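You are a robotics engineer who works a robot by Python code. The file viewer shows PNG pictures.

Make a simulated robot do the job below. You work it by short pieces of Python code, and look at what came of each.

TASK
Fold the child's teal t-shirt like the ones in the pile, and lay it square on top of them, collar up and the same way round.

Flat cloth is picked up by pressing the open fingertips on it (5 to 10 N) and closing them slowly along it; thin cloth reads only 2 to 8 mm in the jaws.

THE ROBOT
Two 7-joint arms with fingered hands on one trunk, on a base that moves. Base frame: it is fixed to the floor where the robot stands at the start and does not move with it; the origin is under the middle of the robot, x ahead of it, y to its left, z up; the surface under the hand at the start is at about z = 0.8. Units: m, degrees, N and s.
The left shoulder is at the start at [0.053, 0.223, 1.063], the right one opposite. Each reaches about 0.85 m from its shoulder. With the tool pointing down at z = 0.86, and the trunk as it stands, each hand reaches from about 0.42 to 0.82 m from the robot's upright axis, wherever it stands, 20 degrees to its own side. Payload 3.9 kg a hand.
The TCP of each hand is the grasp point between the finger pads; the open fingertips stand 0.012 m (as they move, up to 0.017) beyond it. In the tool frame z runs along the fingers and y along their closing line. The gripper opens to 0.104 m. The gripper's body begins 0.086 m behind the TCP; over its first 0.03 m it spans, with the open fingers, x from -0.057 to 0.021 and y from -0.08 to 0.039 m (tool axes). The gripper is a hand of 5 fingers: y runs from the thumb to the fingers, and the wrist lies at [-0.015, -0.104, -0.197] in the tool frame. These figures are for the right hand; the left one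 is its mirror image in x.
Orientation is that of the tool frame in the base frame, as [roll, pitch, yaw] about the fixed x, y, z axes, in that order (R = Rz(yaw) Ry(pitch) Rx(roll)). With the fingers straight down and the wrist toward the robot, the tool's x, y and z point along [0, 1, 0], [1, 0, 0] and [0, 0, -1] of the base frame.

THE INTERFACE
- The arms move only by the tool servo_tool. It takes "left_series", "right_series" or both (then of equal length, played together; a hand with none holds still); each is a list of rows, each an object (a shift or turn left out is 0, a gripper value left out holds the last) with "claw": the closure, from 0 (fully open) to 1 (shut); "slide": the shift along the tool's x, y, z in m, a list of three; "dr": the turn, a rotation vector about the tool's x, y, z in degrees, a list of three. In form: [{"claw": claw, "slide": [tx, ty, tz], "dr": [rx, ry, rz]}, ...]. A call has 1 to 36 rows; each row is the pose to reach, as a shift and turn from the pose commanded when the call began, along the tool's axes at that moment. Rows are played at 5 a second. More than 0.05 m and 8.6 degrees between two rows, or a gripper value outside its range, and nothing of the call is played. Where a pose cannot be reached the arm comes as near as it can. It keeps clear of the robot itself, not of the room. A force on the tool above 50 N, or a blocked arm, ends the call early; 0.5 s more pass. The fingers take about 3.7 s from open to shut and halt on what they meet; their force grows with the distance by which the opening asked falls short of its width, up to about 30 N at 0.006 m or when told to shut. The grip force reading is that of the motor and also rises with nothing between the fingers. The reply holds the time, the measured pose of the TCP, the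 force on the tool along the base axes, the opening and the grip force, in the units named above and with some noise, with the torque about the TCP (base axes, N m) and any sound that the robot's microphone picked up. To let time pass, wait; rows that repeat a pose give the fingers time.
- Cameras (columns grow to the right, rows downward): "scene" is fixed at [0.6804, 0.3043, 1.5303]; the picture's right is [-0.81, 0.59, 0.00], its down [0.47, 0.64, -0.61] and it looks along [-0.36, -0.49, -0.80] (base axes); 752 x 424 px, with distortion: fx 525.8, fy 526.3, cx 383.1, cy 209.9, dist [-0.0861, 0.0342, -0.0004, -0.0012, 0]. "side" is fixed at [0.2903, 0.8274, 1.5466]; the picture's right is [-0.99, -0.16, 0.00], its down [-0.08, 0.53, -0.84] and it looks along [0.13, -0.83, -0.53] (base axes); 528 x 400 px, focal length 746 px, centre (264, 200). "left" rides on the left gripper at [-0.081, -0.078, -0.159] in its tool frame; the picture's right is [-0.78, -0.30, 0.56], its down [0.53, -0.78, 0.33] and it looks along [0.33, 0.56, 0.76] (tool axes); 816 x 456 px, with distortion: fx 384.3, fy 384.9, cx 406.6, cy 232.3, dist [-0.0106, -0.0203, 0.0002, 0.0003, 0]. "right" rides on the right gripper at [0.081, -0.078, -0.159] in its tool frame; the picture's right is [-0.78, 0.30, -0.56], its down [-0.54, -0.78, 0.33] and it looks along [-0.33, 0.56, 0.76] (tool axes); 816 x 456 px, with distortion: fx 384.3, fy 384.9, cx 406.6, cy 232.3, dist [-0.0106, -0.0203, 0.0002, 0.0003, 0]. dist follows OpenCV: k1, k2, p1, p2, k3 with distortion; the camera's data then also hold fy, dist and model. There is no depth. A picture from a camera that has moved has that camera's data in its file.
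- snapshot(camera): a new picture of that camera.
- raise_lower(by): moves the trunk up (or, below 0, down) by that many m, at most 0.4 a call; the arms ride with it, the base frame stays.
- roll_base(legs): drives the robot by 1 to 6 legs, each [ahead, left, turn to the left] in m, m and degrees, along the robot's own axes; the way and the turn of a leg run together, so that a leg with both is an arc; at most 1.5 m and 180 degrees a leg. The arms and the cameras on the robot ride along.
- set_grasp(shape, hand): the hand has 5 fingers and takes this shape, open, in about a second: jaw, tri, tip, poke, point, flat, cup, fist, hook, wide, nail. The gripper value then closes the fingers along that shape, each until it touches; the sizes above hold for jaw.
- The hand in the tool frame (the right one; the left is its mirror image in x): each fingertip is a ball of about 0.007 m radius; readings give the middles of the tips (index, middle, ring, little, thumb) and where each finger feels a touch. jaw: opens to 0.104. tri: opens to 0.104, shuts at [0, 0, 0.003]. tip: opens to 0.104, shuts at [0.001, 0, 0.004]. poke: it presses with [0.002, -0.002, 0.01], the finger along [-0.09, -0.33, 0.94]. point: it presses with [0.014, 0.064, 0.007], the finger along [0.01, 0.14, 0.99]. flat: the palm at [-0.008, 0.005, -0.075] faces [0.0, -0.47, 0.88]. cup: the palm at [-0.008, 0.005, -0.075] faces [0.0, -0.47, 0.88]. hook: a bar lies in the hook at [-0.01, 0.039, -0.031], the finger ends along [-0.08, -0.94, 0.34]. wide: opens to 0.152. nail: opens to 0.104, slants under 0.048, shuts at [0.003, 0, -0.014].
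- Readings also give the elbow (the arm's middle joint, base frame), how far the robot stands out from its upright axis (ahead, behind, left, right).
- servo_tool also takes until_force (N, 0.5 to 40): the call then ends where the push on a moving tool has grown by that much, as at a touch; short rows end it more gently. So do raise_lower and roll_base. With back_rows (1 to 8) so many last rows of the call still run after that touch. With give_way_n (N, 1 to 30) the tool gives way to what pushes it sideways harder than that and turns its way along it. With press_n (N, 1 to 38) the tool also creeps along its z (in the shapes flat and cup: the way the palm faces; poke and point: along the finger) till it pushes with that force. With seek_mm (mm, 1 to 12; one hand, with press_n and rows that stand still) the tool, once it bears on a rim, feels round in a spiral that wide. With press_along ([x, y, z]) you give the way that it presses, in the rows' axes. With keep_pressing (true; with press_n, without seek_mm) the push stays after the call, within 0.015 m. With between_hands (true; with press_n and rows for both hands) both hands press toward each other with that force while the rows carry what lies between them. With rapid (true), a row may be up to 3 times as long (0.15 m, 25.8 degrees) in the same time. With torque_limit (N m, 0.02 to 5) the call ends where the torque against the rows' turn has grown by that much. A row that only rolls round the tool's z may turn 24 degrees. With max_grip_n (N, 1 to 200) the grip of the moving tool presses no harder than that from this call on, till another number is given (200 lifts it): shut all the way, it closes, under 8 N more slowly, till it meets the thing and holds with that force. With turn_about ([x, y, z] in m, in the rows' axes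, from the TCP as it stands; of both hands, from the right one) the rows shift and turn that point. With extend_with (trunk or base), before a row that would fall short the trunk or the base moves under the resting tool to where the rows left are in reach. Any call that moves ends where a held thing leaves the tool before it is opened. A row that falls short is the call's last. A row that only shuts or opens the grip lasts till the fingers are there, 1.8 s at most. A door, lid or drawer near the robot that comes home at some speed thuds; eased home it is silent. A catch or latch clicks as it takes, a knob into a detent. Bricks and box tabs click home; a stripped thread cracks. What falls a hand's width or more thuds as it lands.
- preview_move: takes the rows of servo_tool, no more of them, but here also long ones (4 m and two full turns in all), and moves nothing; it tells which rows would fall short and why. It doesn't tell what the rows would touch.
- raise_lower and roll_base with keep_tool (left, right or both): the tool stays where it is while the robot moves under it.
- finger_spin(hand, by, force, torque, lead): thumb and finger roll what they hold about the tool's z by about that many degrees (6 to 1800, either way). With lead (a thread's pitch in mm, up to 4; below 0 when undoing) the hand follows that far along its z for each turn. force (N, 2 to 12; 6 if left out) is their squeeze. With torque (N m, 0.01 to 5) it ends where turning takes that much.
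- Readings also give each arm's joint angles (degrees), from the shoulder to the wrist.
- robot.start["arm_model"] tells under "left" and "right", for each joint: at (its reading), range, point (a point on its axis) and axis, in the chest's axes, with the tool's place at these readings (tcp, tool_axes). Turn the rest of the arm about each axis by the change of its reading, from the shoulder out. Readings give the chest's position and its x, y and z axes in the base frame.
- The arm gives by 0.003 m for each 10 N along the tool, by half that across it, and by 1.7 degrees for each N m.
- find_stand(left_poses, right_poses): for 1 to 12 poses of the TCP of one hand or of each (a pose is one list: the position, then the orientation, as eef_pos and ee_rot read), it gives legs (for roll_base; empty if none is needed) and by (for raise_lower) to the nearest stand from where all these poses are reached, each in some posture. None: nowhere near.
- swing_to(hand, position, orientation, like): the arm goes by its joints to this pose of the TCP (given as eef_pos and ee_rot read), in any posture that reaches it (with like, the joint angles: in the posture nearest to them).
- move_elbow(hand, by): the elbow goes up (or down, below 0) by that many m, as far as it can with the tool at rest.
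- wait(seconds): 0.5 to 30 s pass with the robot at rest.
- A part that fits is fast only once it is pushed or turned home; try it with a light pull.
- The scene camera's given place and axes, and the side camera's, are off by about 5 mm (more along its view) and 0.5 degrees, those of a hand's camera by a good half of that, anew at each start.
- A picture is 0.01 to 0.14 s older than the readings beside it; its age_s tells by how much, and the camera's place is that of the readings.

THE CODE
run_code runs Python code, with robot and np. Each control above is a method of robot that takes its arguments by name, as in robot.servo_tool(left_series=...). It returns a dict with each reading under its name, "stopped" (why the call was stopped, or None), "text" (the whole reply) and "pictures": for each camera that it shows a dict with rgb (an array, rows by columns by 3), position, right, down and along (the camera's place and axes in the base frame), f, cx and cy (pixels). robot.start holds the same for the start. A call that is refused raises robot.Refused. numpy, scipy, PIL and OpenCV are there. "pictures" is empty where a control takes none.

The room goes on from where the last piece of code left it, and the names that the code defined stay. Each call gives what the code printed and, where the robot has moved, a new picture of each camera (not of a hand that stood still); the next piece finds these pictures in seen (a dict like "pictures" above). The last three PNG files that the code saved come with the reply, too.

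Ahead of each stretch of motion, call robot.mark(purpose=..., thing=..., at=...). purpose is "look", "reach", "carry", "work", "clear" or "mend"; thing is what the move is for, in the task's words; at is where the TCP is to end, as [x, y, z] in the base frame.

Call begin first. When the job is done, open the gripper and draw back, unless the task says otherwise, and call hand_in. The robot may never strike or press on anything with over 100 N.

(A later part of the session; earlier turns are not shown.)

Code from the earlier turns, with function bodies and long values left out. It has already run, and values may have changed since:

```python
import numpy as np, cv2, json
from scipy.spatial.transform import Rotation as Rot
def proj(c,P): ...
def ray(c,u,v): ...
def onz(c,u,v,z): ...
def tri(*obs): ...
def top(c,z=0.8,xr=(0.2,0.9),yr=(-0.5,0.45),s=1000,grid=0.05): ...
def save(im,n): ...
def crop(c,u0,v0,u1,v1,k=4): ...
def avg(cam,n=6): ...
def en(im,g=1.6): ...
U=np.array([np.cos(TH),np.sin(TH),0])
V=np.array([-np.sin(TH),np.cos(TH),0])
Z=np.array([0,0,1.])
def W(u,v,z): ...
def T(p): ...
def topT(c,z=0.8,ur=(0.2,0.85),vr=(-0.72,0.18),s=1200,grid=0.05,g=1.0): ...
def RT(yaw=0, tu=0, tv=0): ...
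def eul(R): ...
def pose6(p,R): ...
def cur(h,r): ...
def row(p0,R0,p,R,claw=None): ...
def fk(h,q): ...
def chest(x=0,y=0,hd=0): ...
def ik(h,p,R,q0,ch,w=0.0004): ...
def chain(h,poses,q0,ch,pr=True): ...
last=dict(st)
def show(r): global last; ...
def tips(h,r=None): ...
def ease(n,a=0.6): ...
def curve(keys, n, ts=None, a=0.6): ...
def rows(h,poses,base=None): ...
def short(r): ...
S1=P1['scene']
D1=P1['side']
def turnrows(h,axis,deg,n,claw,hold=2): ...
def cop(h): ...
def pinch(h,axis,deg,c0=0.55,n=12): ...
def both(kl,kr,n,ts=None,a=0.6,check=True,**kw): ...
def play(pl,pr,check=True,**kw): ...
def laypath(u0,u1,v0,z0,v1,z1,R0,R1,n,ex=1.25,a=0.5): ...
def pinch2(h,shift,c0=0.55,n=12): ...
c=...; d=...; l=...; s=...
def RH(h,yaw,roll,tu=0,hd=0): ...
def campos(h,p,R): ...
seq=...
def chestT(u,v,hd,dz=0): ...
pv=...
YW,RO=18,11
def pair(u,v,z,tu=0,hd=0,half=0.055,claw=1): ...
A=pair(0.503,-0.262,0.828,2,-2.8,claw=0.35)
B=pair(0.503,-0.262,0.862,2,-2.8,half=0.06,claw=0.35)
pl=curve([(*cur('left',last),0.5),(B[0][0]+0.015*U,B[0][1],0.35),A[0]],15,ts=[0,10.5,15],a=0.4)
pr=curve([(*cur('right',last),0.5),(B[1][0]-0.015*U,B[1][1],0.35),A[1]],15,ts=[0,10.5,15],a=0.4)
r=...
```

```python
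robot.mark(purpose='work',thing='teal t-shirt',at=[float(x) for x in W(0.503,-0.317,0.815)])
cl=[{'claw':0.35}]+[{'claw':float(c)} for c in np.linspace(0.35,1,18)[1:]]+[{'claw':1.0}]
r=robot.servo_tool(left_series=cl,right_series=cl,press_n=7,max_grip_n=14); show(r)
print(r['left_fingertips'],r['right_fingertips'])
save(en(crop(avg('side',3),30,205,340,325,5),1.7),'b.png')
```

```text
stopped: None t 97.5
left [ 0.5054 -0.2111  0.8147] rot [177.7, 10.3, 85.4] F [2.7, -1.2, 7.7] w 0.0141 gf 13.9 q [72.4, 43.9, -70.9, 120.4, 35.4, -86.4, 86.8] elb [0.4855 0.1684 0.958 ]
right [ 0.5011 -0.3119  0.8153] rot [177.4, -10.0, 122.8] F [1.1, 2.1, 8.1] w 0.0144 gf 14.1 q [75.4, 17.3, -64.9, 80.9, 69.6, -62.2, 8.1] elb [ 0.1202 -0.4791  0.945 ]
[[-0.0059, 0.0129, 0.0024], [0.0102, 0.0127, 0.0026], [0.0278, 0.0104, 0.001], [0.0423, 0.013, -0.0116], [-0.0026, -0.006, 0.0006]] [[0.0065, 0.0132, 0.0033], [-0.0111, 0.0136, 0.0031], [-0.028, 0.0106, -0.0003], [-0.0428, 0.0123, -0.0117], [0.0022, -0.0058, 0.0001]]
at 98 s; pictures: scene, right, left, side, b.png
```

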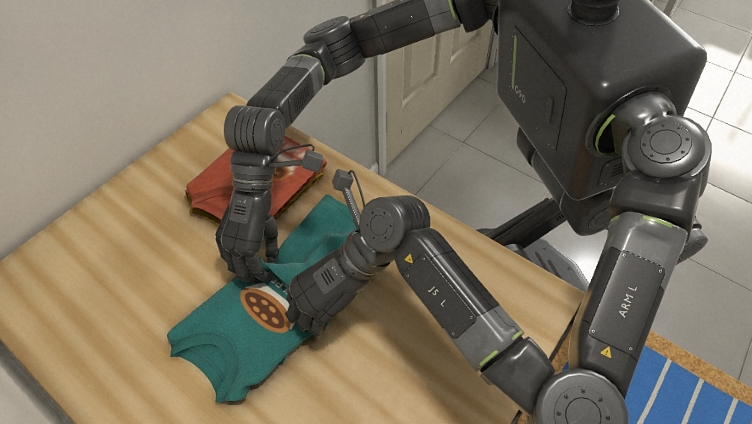

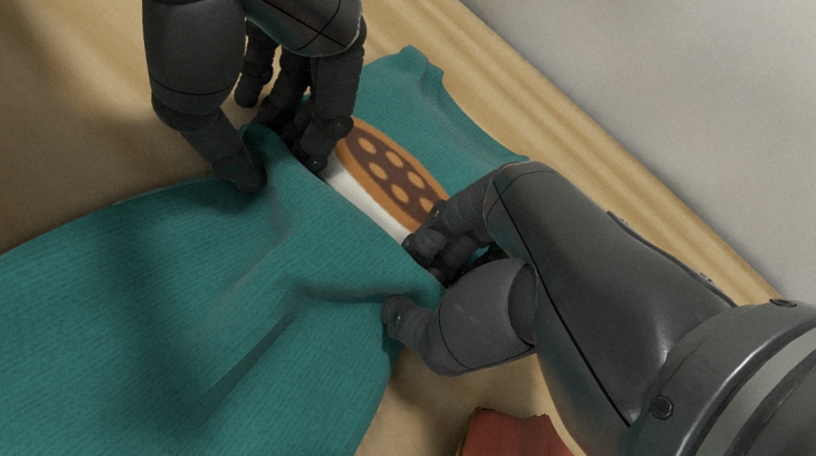

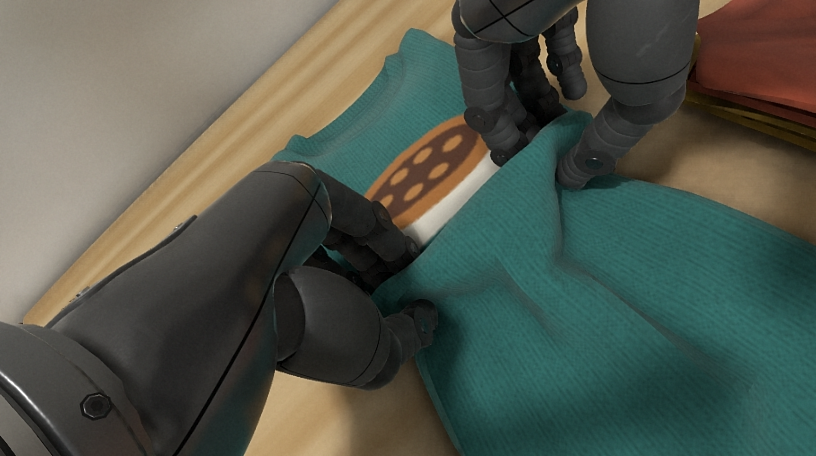

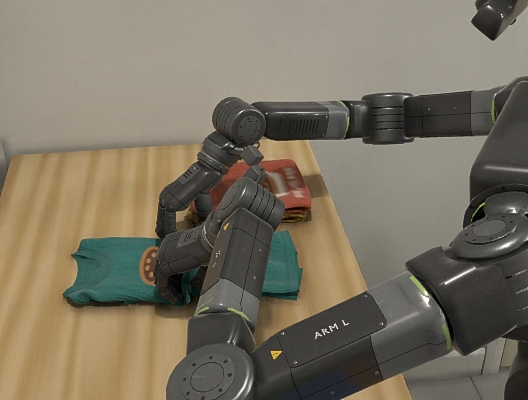

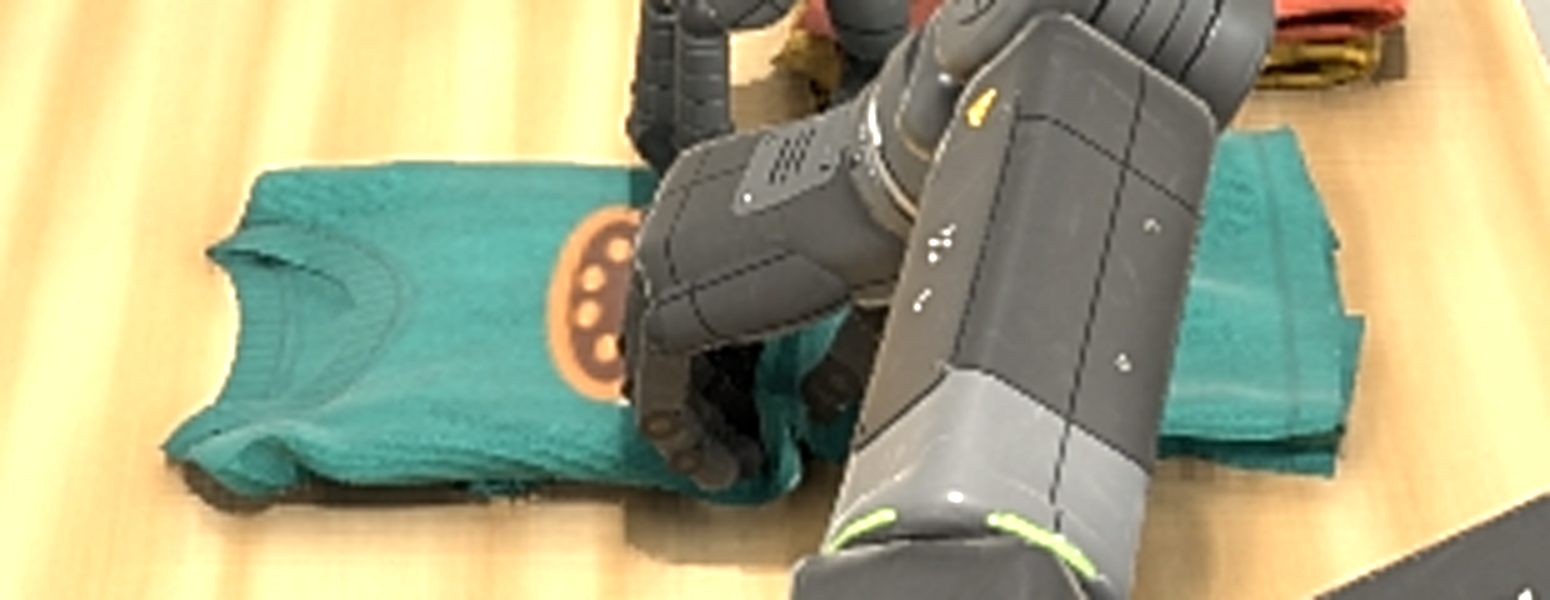

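```python
robot.mark(purpose='carry',thing='teal t-shirt',at=[float(x) for x in W(0.52,-0.33,1.04)])
HF=0.0515
k1=pair(0.503,-0.262,0.90,3,-2.8,HF);k2=pair(0.508,-0.266,0.98,6,-2.0,HF);k3=pair(0.52,-0.285,1.04,10,-1,HF)
r=both([k1[0],k2[0],k3[0]],[k1[1],k2[1],k3[1]],19,a=0.5)
print(r['left_fingertips'],r['right_fingertips'])
```

```text
stopped: None t 103.1
left [ 0.5219 -0.2329  1.035 ] rot [170.8, 7.7, 86.6] F [0.3, -0.6, 0.0] w 0.0099 gf 14.0 q [100.5, 35.3, -63.6, 112.5, 53.9, -104.8, 80.6] elb [0.5053 0.1069 1.082 ]
right [ 0.5193 -0.3382  1.035 ] rot [170.8, -8.2, 125.1] F [-0.8, 0.4, 0.0] w 0.0096 gf 13.8 q [95.2, 14.5, -54.4, 73.4, 80.4, -75.3, 4.9] elb [ 0.1487 -0.4815  1.056 ]
[[-0.0059, 0.0118, 0.0044], [0.0112, 0.0111, 0.0022], [0.0266, 0.0067, 0.0003], [0.0425, 0.0091, -0.0122], [-0.0007, -0.0059, 0.0008]] [[0.006, 0.0131, 0.0044], [-0.0111, 0.0116, 0.0029], [-0.029, 0.0077, 0.0006], [-0.0427, 0.0088, -0.0128], [0.0019, -0.0062, 0.0012]]
at 103 s; pictures: scene, right, left, side
```

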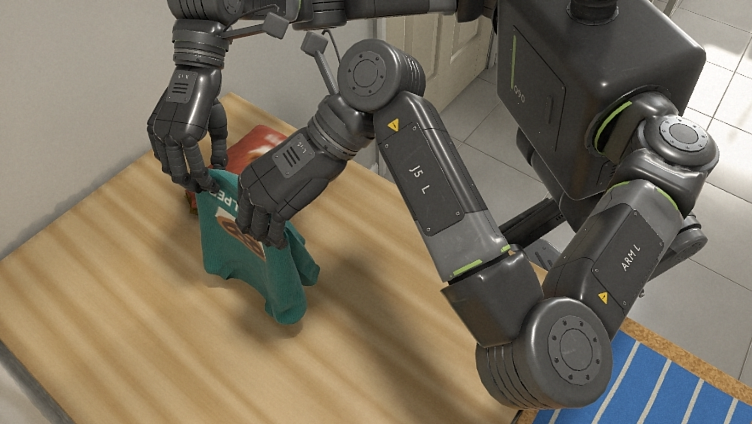

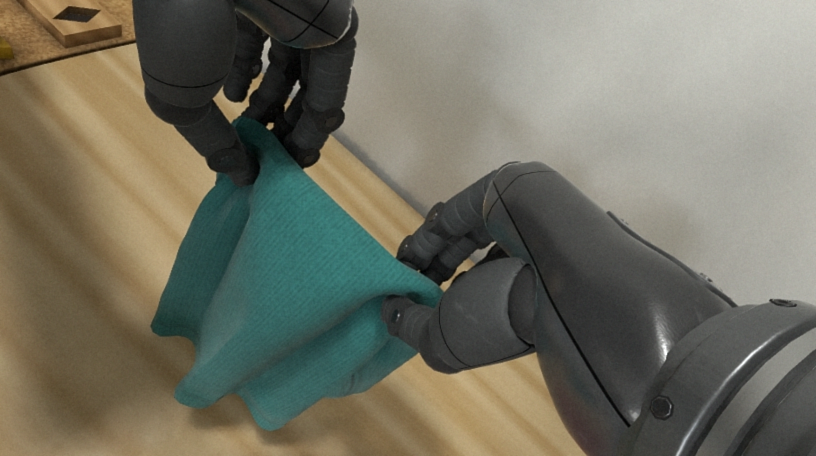

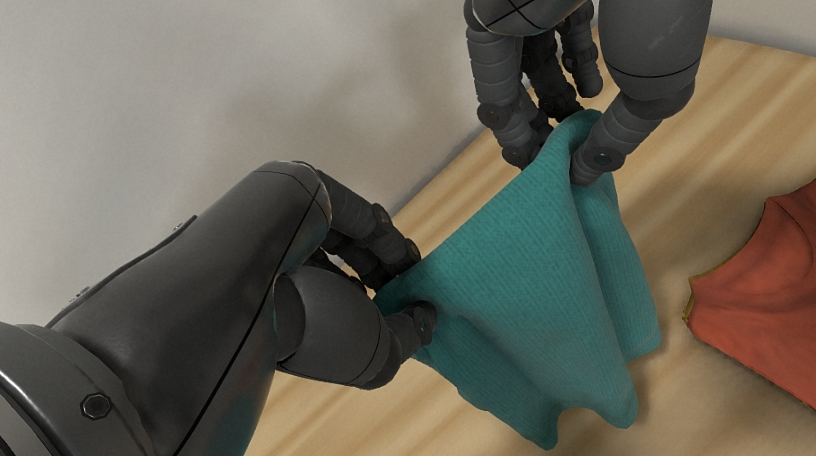

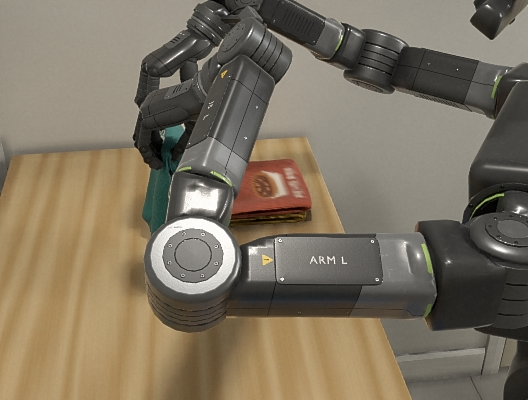

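```python
c=avg('right',3);s=avg('scene',4);l=avg('left',3)
save(en(crop(s,160,150,350,345,6),1.9),'a.png');save(np.hstack([en(crop(c,130,100,460,456,2),1.8),en(crop(l,360,100,690,456,2),1.8)]),'b.png')
for n,o in dict(waveL=[(c,180,403),(l,550,449)],waveR=[(c,268,430),(l,625,427)],hemL=[(c,153,330),(s,315,281)],hemR=[(c,345,395),(l,659,350)]).items():
    p,e=tri(*o);print(n,T(p),e)
for z in(0.82,0.84,0.86): print(z,[T(onz(s,*p,z)) for p in[(206,270),(226,280),(268,306),(285,324),(315,284)]])
```

```text
waveL [ 0.4693 -0.2485  0.8342] [0.0285, 0.0285]
waveR [ 0.383  -0.2761  1.3023] [0.0293, 0.0293]
hemL [ 0.4857 -0.2221  0.8421] [0.0022, 0.0022]
hemR [ 0.4301 -0.3022  1.1012] [0.0277, 0.0277]
0.82 [array([ 0.5683, -0.3843,  0.82  ]), array([ 0.5615, -0.3455,  0.82  ]), array([ 0.5542, -0.2618,  0.82  ]), array([ 0.5603, -0.2213,  0.82  ]), array([ 0.4832, -0.2301,  0.82  ])]
0.84 [array([ 0.5731, -0.3709,  0.84  ]), array([ 0.5665, -0.3332,  0.84  ]), array([ 0.5594, -0.2518,  0.84  ]), array([ 0.5653, -0.2125,  0.84  ]), array([ 0.4905, -0.2211,  0.84  ])]
0.86 [array([ 0.578 , -0.3575,  0.86  ]), array([ 0.5716, -0.3209,  0.86  ]), array([ 0.5646, -0.2419,  0.86  ]), array([ 0.5704, -0.2037,  0.86  ]), array([ 0.4977, -0.212 ,  0.86  ])]
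at 103 s; pictures: a.png, b.png
```

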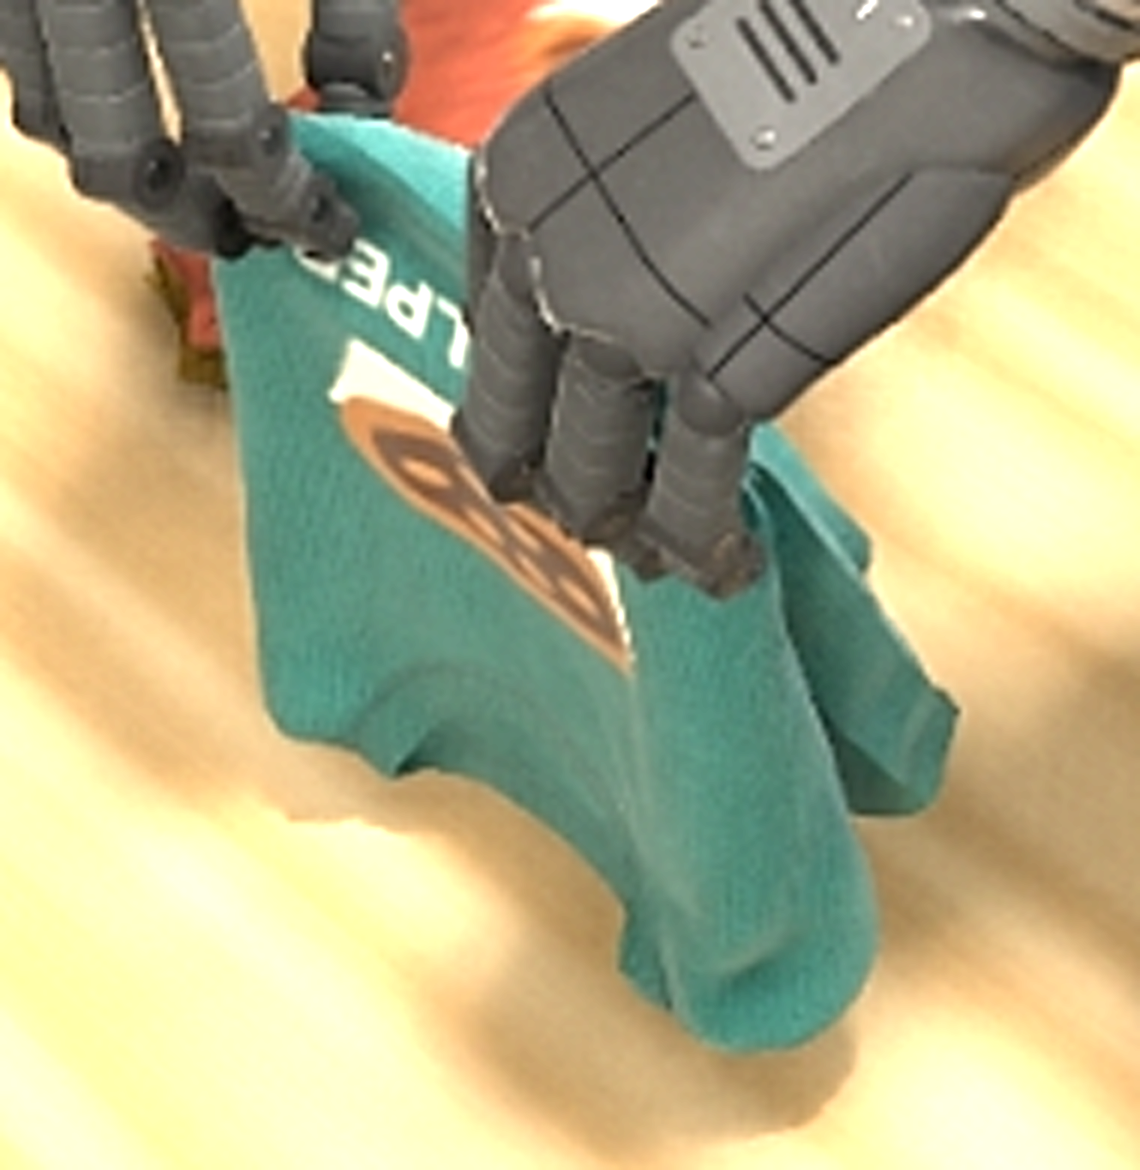

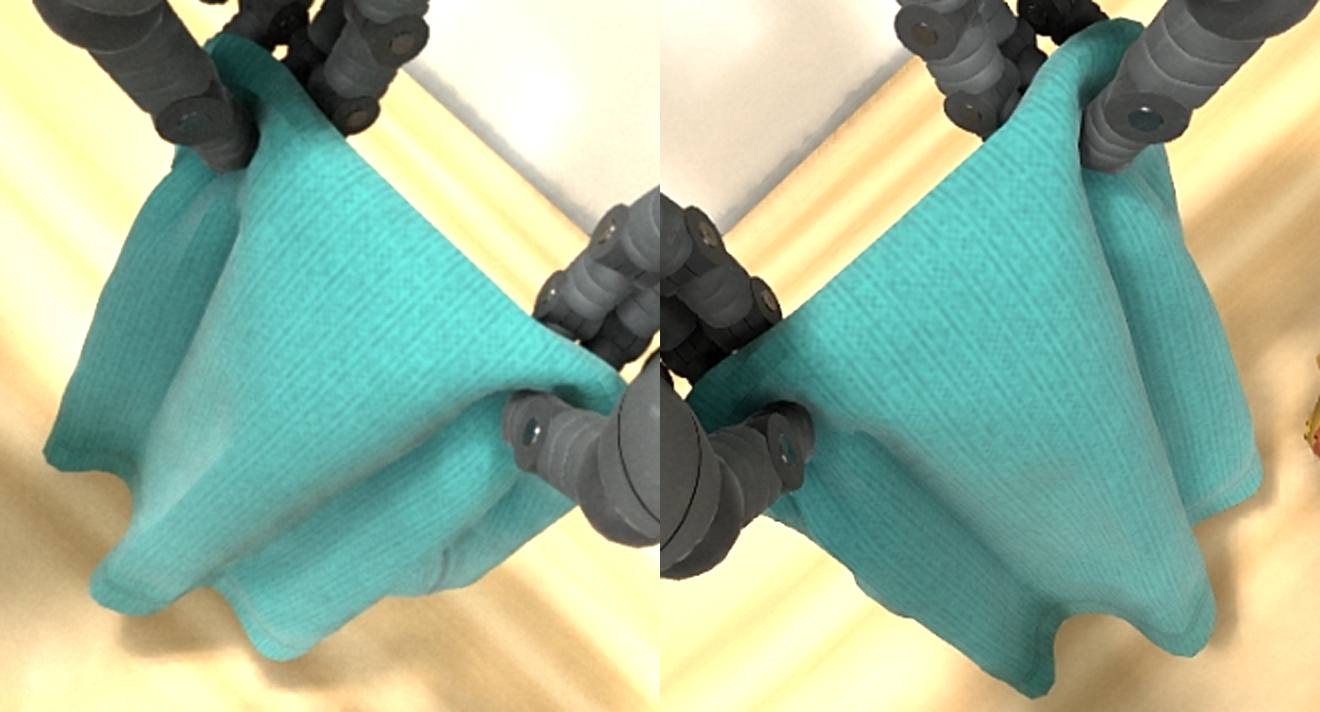

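```python
for n,o in dict(hemL=[(c,153,330),(l,550,449),(s,315,281)],flute=[(c,182,403),(l,627,426)],hemR=[(c,268,430),(l,659,350)],valL=[(c,192,340),(l,566,409)]).items():
    p,e=tri(*o);print(n,T(p),e)
d=avg('side',4); save(en(crop(d,125,100,245,250,7),1.8),'a.png')
for n,o in dict(sh1=[(s,206,270),(c,365,392)],sh2=[(s,206,270),(d,143,215)],sh3=[(s,285,324),(d,150,232)]).items():
    p,e=tri(*o);print(n,T(p),e)
print(last['left_torque'],last['right_torque'])
```

```text
hemL [ 0.4826 -0.2221  0.8387] [0.003, 0.0056, 0.0046]
flute [ 0.4575 -0.2768  0.8365] [0.004, 0.004]
hemR [ 0.4827 -0.3409  0.8247] [0.0062, 0.0062]
valL [ 0.4849 -0.2526  0.8735] [0.0039, 0.0039]
sh1 [ 0.5692 -0.3917  0.8161] [0.0046, 0.0046]
sh2 [ 0.5756 -0.3637  0.8509] [0.0002, 0.0002]
sh3 [ 0.573  -0.1783  0.9333] [0.0161, 0.0161]
[0.0, 0.03, 0.0] [-0.02, -0.06, -0.04]
at 103 s; pictures: a.png
```

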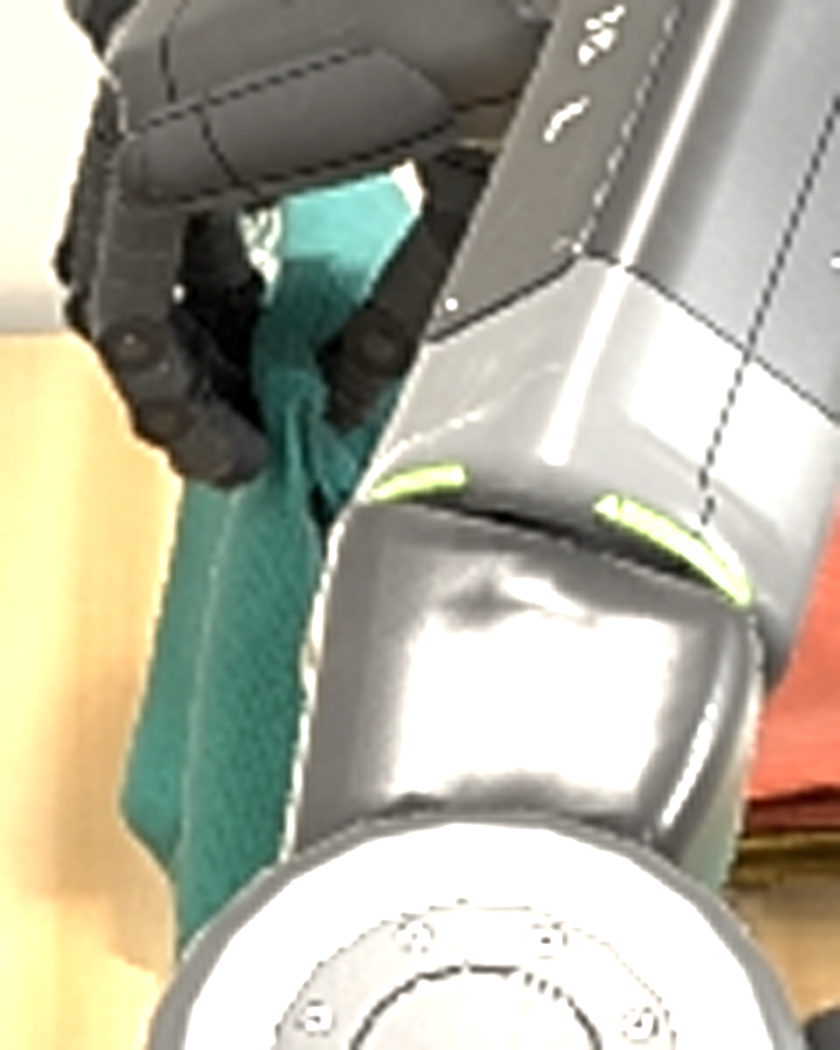

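```python
def vc(u): return -0.461+(u-0.285)*0.04
HF=0.053
ks=[pair(0.568,-0.335,1.042,18,0.5,HF),pair(0.585,-0.42,1.032,25,2,HF),pair(0.578,vc(0.578),1.008,26,2.3,HF),pair(0.53,vc(0.53),0.996,26,2.3,HF),pair(0.465,vc(0.465),0.985,27,2.3,HF)]
robot.mark(purpose='carry',thing='teal t-shirt',at=[float(x) for x in pair(0.30,vc(0.30),0.855,30,2.3,HF)[1][0]])
r=both([k[0] for k in ks],[k[1] for k in ks],30,ts=[0,6,12,17,22,29],a=0.3)
```

```text
stopped: None t 110.6
left [ 0.4636 -0.4017  0.9853] rot [154.7, 1.7, 88.5] F [-0.4, -0.4, 0.5] w 0.0096 gf 13.6 q [99.8, 3.6, -80.7, 92.4, 27.5, -107.0, 90.2] elb [ 0.4476 -0.0647  1.071 ]
right [ 0.4681 -0.5077  0.9855] rot [154.4, -1.8, 130.5] F [-0.2, 0.3, 0.1] w 0.0099 gf 14.1 q [78.1, 33.0, -39.6, 75.2, 91.7, -65.7, -29.4] elb [ 0.0485 -0.5356  0.977 ]
at 111 s; pictures: scene, right, left, side
```

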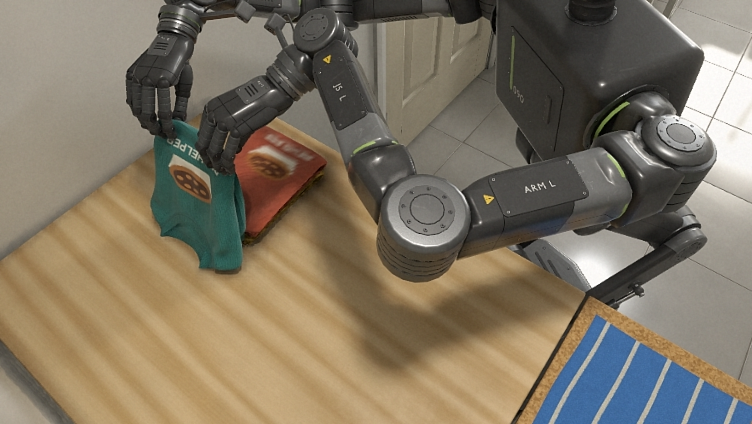

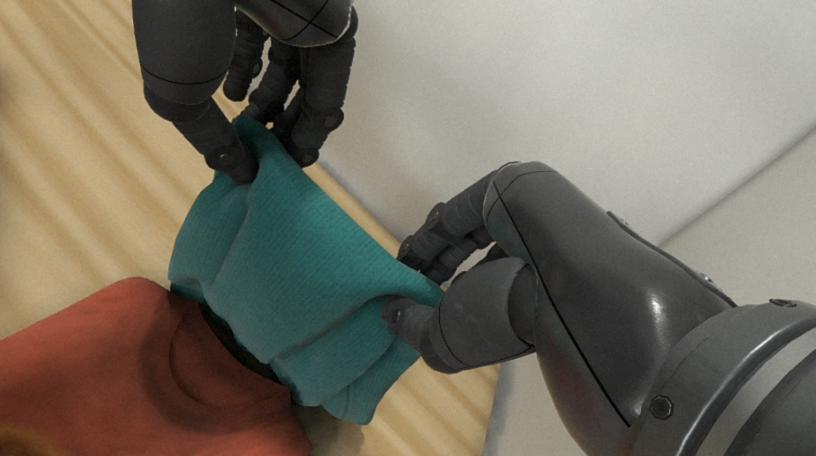

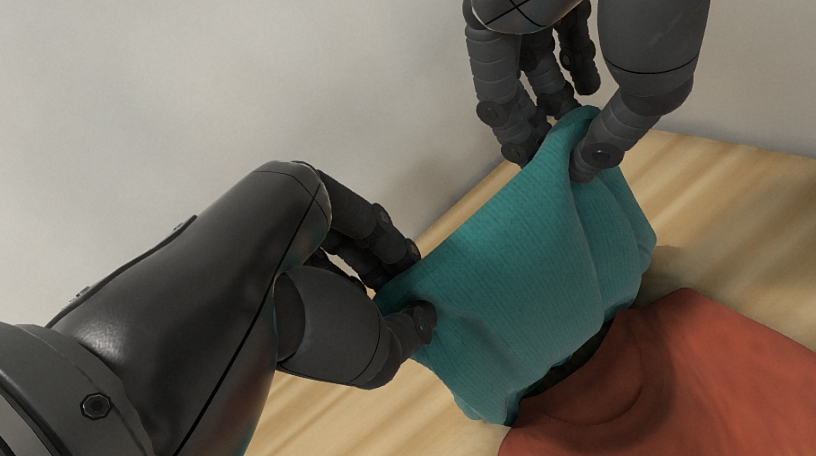

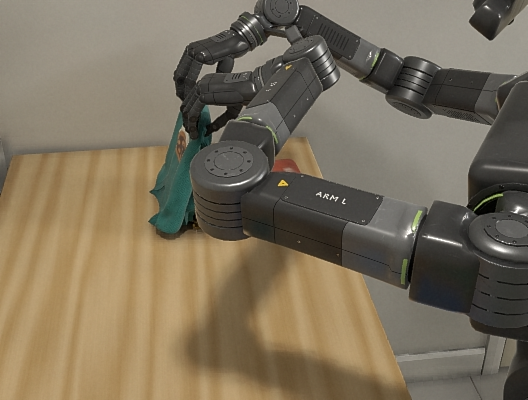

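```python
c=avg('right',3);s=avg('scene',4);l=avg('left',3);d=avg('side',4)
save(np.hstack([en(crop(s,135,100,295,285,5),1.8),en(crop(d,130,75,270,260,5),1.8)]),'a.png');save(np.hstack([en(crop(c,130,150,430,456,3),1.9),en(crop(l,400,150,700,456,3),1.9)]),'b.png')
```

```text
at 111 s; pictures: a.png, b.png
```

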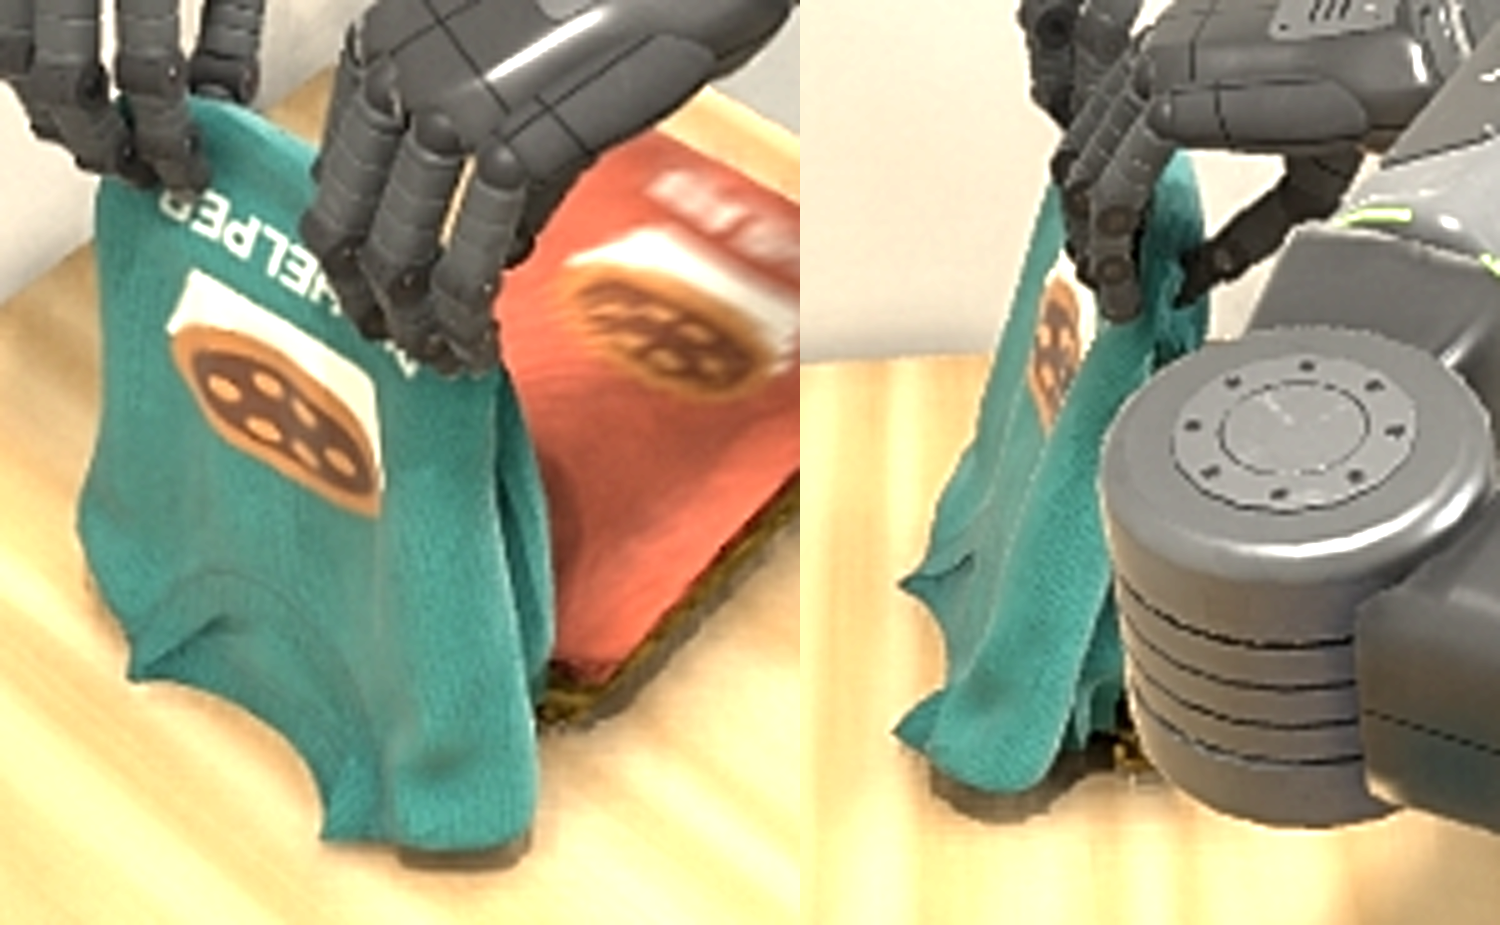

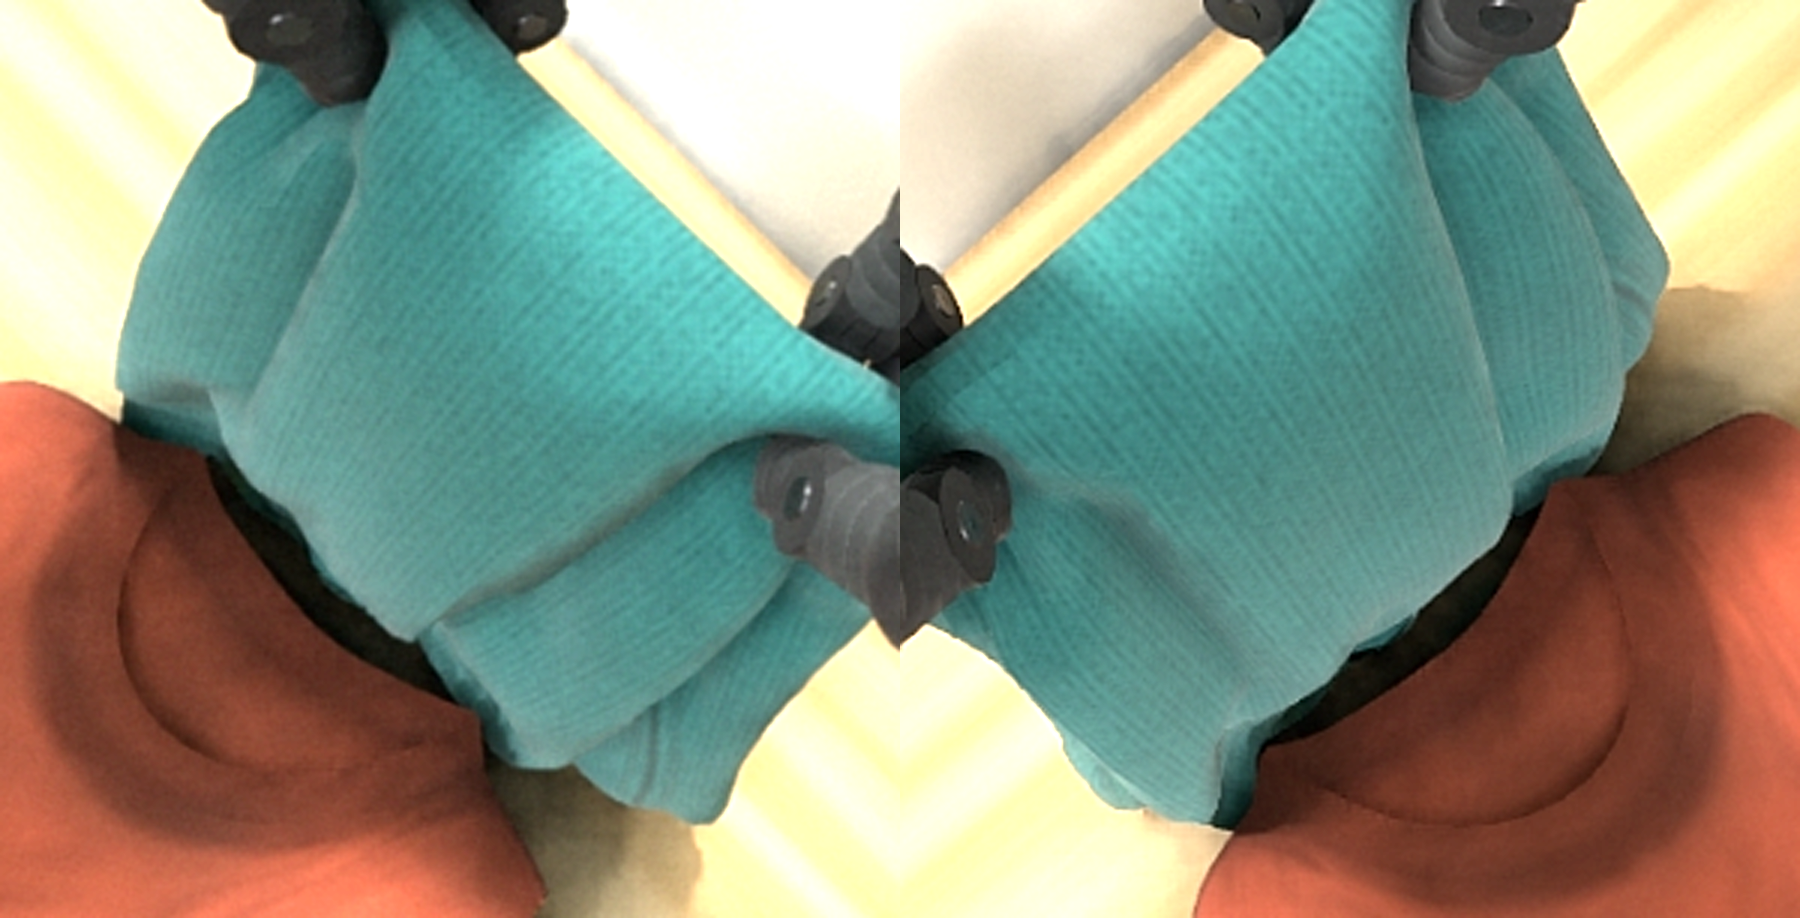

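```python
ks=[pair(0.39,vc(0.39),0.925,28,2.3,HF),pair(0.318,vc(0.318),0.862,30,2.3,HF)]
r=both([k[0] for k in ks],[k[1] for k in ks],18,a=0.5)
if r:
    c=avg('right',2);s=avg('scene',4);l=avg('left',2);d=avg('side',3)
    save(np.hstack([en(crop(s,165,100,345,270,5),1.8),en(crop(d,165,95,335,265,5),1.8)]),'a.png')
    save(np.hstack([topT(k,0.84,(0.24,0.56),(-0.59,-0.33),1600,g=1.4) for k in(s,l,c,d)]),'b.png')
```

```text
stopped: None t 115.0
left [ 0.3163 -0.4067  0.8615] rot [151.7, 1.0, 88.4] F [0.0, -0.2, 1.9] w 0.0096 gf 13.8 q [97.3, -14.9, -102.6, 94.2, 32.7, -115.2, 119.3] elb [ 0.3742 -0.1405  1.051 ]
right [ 0.3196 -0.5125  0.8624] rot [151.8, -0.8, 130.2] F [0.2, 0.8, 1.1] w 0.0099 gf 13.8 q [43.1, 56.8, -28.1, 101.4, 104.0, -51.1, -41.3] elb [-0.1318 -0.5338  0.919 ]
at 116 s; pictures: scene, right, left, side, a.png, b.png
```

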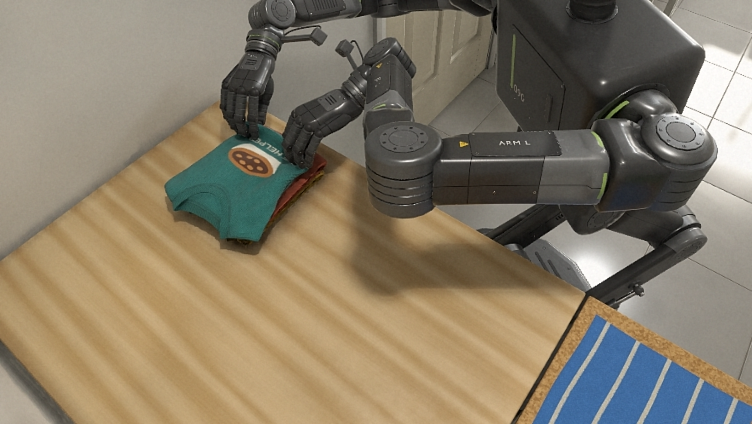

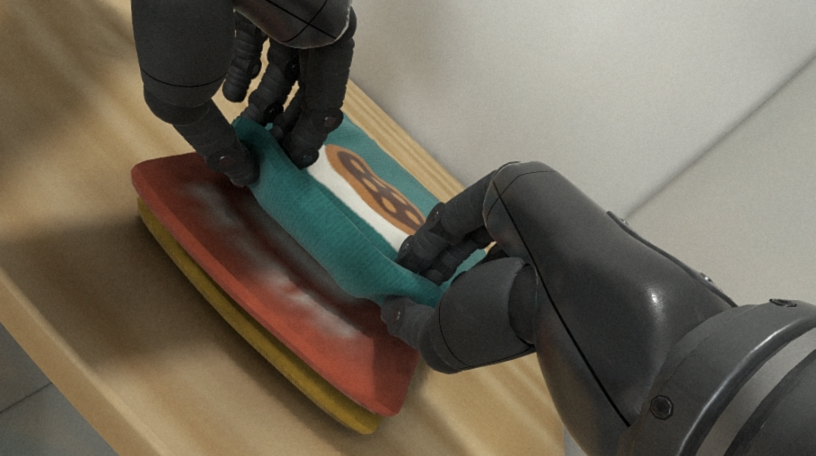

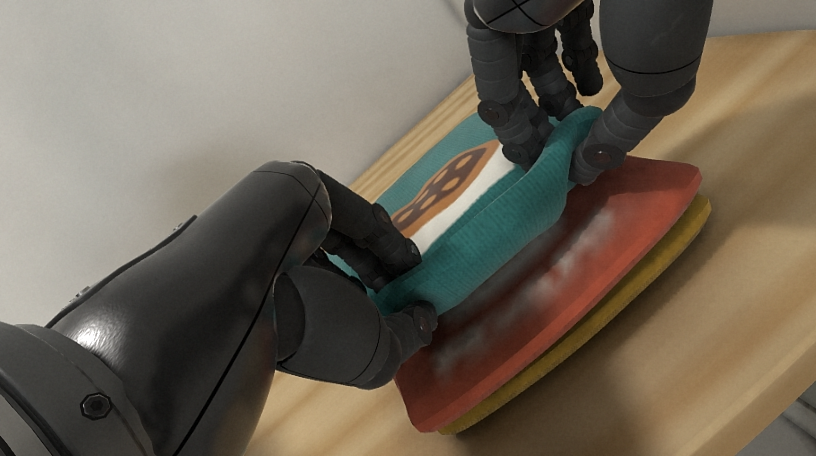

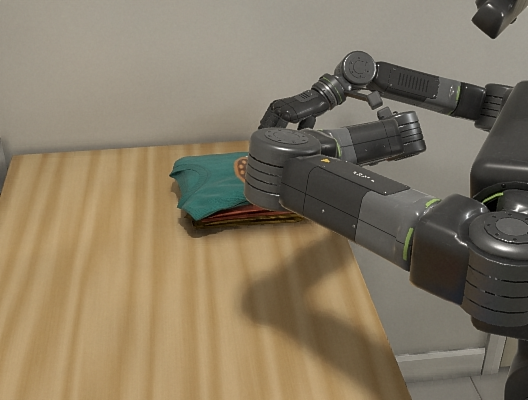

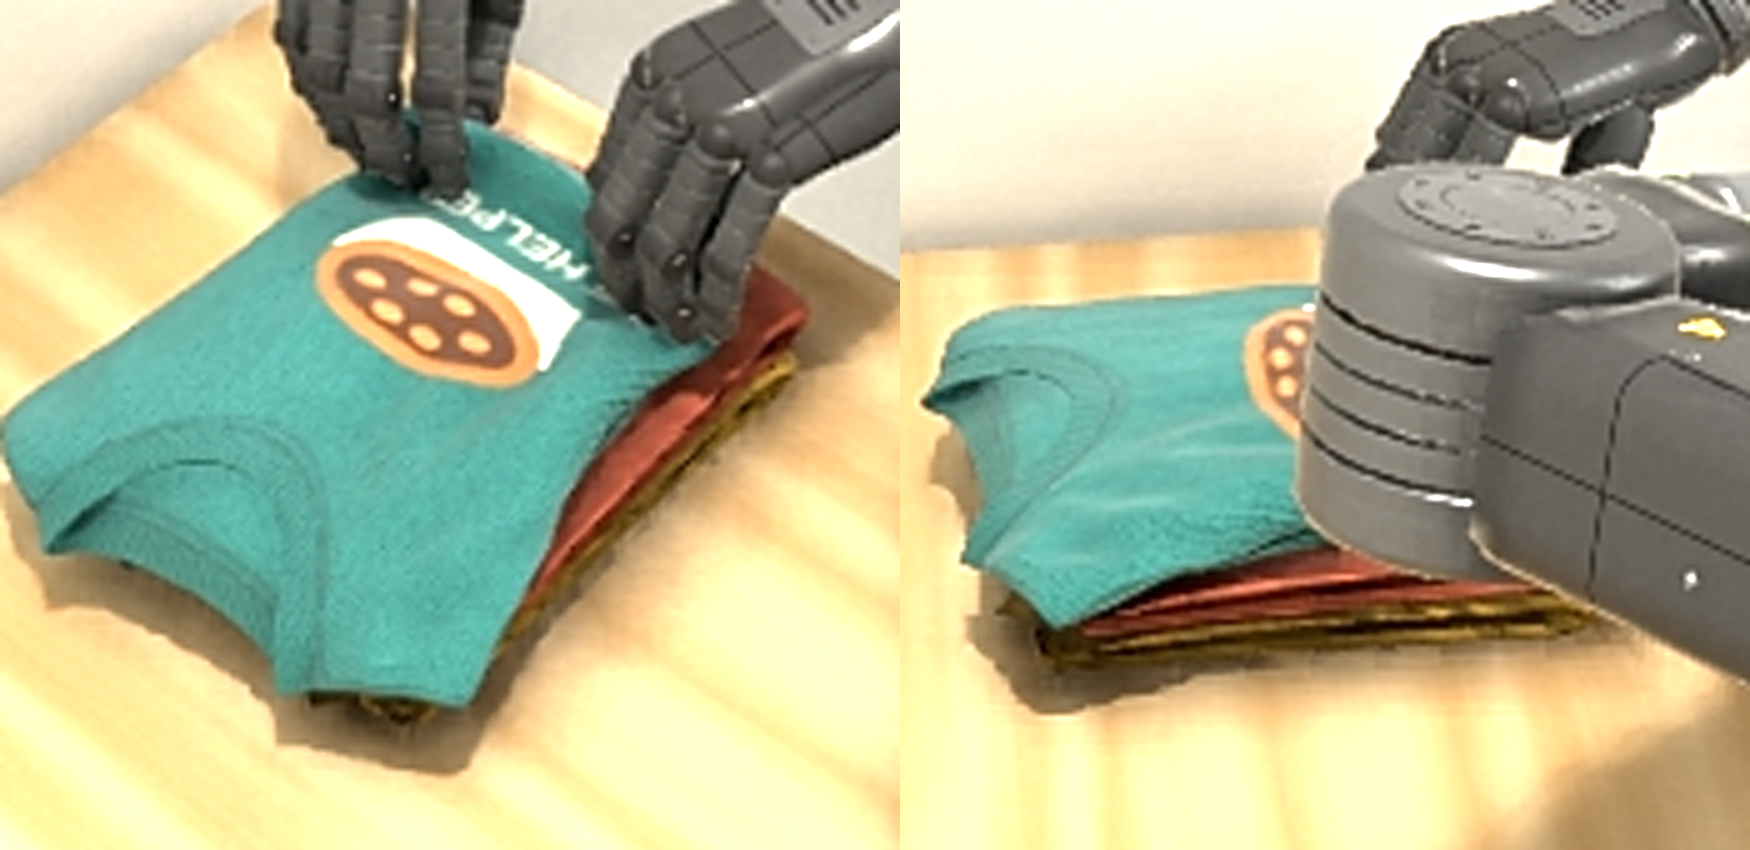

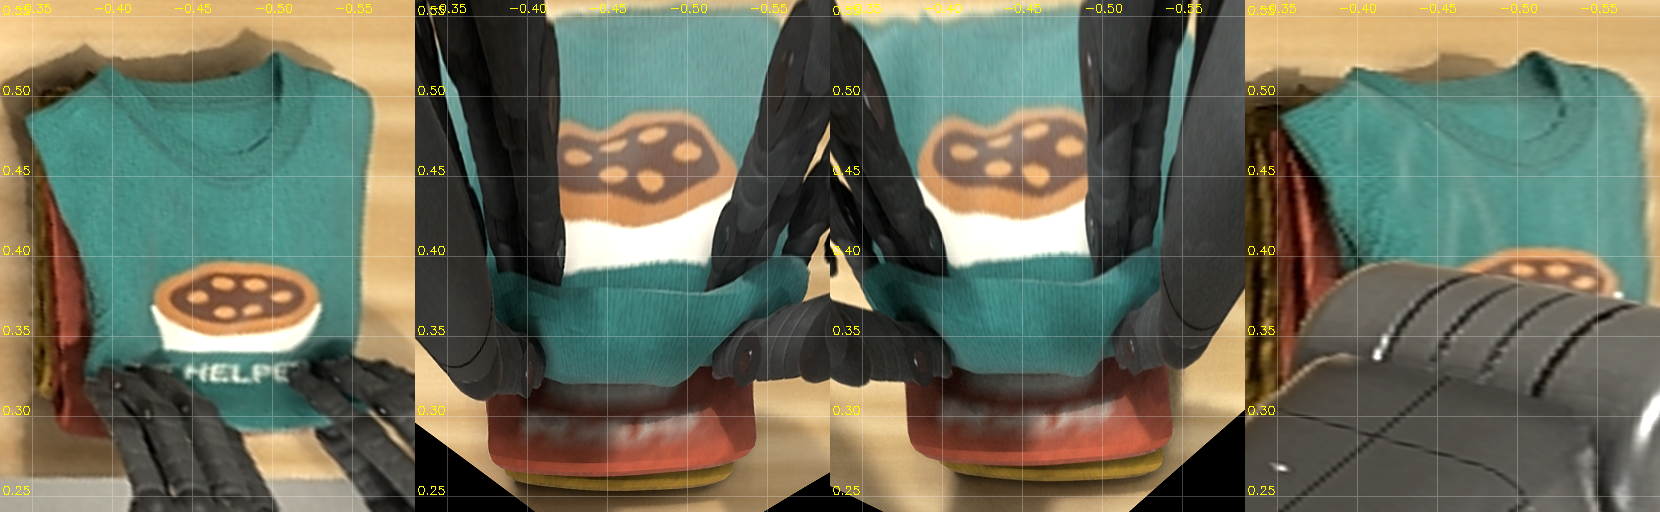

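```python
def sp(x,y): return (s,165+x/5,100+y/5)
def dp(x,y): return (d,165+(x-900)/5,95+y/5)
for n,o in dict(tipL=[sp(281,693),dp(965,560)],tipR=[sp(48,552),dp(923,403)],shL=[sp(468,703),dp(1050,628)],shR=[sp(3,430),dp(962,325)],neck=[sp(262,437),dp(1122,400)]).items():
    p,e=tri(*o);print(n,T(p),e)
print('pile, same cams')
for n,o in dict(tipL=[(S1,232.5,233.7),(D1,170+172/8,145+530/8)],tipR=[(S1,192.2,207),(D1,170+115/8,145+295/8)],shL=[(S1,256.7,235.3),(D1,170+268/8,145+590/8)],shR=[(S1,187.2,185.3),(D1,170+200/8,145+183/8)]).items():
    p,e=tri(*o);print(n,T(p),e)
for n,o in dict(cl=[(c,133,168),(l,420,430)],cr=[(c,392,414),(l,700,170)],pie=[(c,327,147),(l,391,220)]).items():
    p,e=tri(*o);print(n,T(p),e)
print(tips('left'));print(tips('right'));print(cop('left'),cop('right'))
```

```text
tipL [ 0.5171 -0.3967  0.8396] [0.0016, 0.0016]
tipR [ 0.5277 -0.497   0.8457] [0.0013, 0.0013]
shL [ 0.489  -0.3388  0.8485] [0.0005, 0.0005]
shR [ 0.5087 -0.54    0.8555] [0.0015, 0.0015]
neck [ 0.456  -0.4655  0.8591] [0.0016, 0.0016]
pile, same cams
tipL [ 0.4946 -0.398   0.8273] [0.0022, 0.0022]
tipR [ 0.5016 -0.487   0.8358] [0.0015, 0.0015]
shL [ 0.4761 -0.3582  0.836 ] [0.0023, 0.0023]
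shR [ 0.4787 -0.5238  0.8434] [0.0007, 0.0007]
cl [ 0.2903 -0.3714  0.8259] [0.0032, 0.0032]
cr [ 0.2798 -0.5398  0.8426] [0.002, 0.002]
pie [ 0.3449 -0.4264  0.8882] [0.0028, 0.0028]
[[ 0.3263 -0.4163  0.8633]
 [ 0.3311 -0.3999  0.8639]
 [ 0.3305 -0.3834  0.8639]
 [ 0.332  -0.3669  0.8758]
 [ 0.3115 -0.4059  0.858 ]]
[[ 0.3298 -0.5017  0.8648]
 [ 0.3349 -0.5181  0.8659]
 [ 0.3376 -0.5364  0.8651]
 [ 0.3381 -0.5513  0.8772]
 [ 0.3143 -0.5127  0.8584]]
[-0.0259  0.0025 -0.0005] [ 0.0075 -0.0062  0.0011]
at 116 s; pictures: none, as the robot has not moved
```

```python
robot.mark(purpose='carry',thing='teal t-shirt',at=[float(x) for x in pair(0.298,vc(0.298),0.864,27,2.3,HF)[1][0]])
k=pair(0.298,vc(0.298)+0.001,0.864,27,2.3,HF)
r=both([k[0]],[k[1]],5)
if r:
    robot.mark(purpose='clear',thing='teal t-shirt',at=[float(x) for x in pair(0.28,-0.46,0.94,10,2.3,0.075)[1][0]])
    ks=[pair(0.286,-0.46,0.871,24,2.3,HF,0.68),pair(0.272,-0.46,0.889,18,2.3,0.056,0.55),pair(0.275,-0.455,0.95,8,2.3,0.07,0.4)]
    pl=curve([(*cur('left',last),1)]+[k[0] for k in ks],19,ts=[0,8,13,19],a=0.2)
    pr=curve([(*cur('right',last),1)]+[k[1] for k in ks],19,ts=[0,8,13,19],a=0.2)
    r=play(pl,pr)
    if r:
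        c=avg('right',2);s=avg('scene',4);l=avg('left',2);d=avg('side',3)
        save(np.hstack([en(crop(s,165,100,345,270,5),1.8),en(crop(d,165,95,335,265,5),1.8)]),'a.png')
        save(np.hstack([topT(k,0.855,(0.24,0.56),(-0.59,-0.33),1600,g=1.4) for k in(s,l,c,d)]),'b.png')
```

```text
stopped: None t 117.9
left [ 0.2959 -0.407   0.8634] rot [154.2, 1.5, 88.6] F [-0.2, 0.1, 1.2] w 0.0096 gf 13.5 q [98.5, -16.9, -101.7, 94.1, 36.8, -115.3, 121.4] elb [ 0.3649 -0.1471  1.058 ]
right [ 0.3001 -0.5119  0.8642] rot [154.0, -1.7, 130.0] F [0.1, 0.4, 0.5] w 0.0099 gf 14.1 q [41.9, 60.1, -27.4, 103.9, 104.8, -52.0, -39.3] elb [-0.147  -0.5354  0.929 ]
stopped: None t 122.8
left [ 0.2719 -0.3843  0.9505] rot [172.2, 8.5, 89.9] F [0.1, 0.0, 0.2] w 0.0612 gf 0.1 q [111.0, -8.6, -87.5, 101.4, 60.9, -109.0, 124.9] elb [ 0.3954 -0.1125  1.134 ]
right [ 0.2783 -0.5252  0.9498] rot [172.6, -8.5, 128.7] F [-0.1, 0.0, 0.1] w 0.0612 gf 0.0 q [68.7, 56.5, -35.3, 97.1, 100.5, -81.9, -19.1] elb [-0.0871 -0.5621  0.984 ]
at 123 s; pictures: scene, right, left, side, a.png, b.png
```

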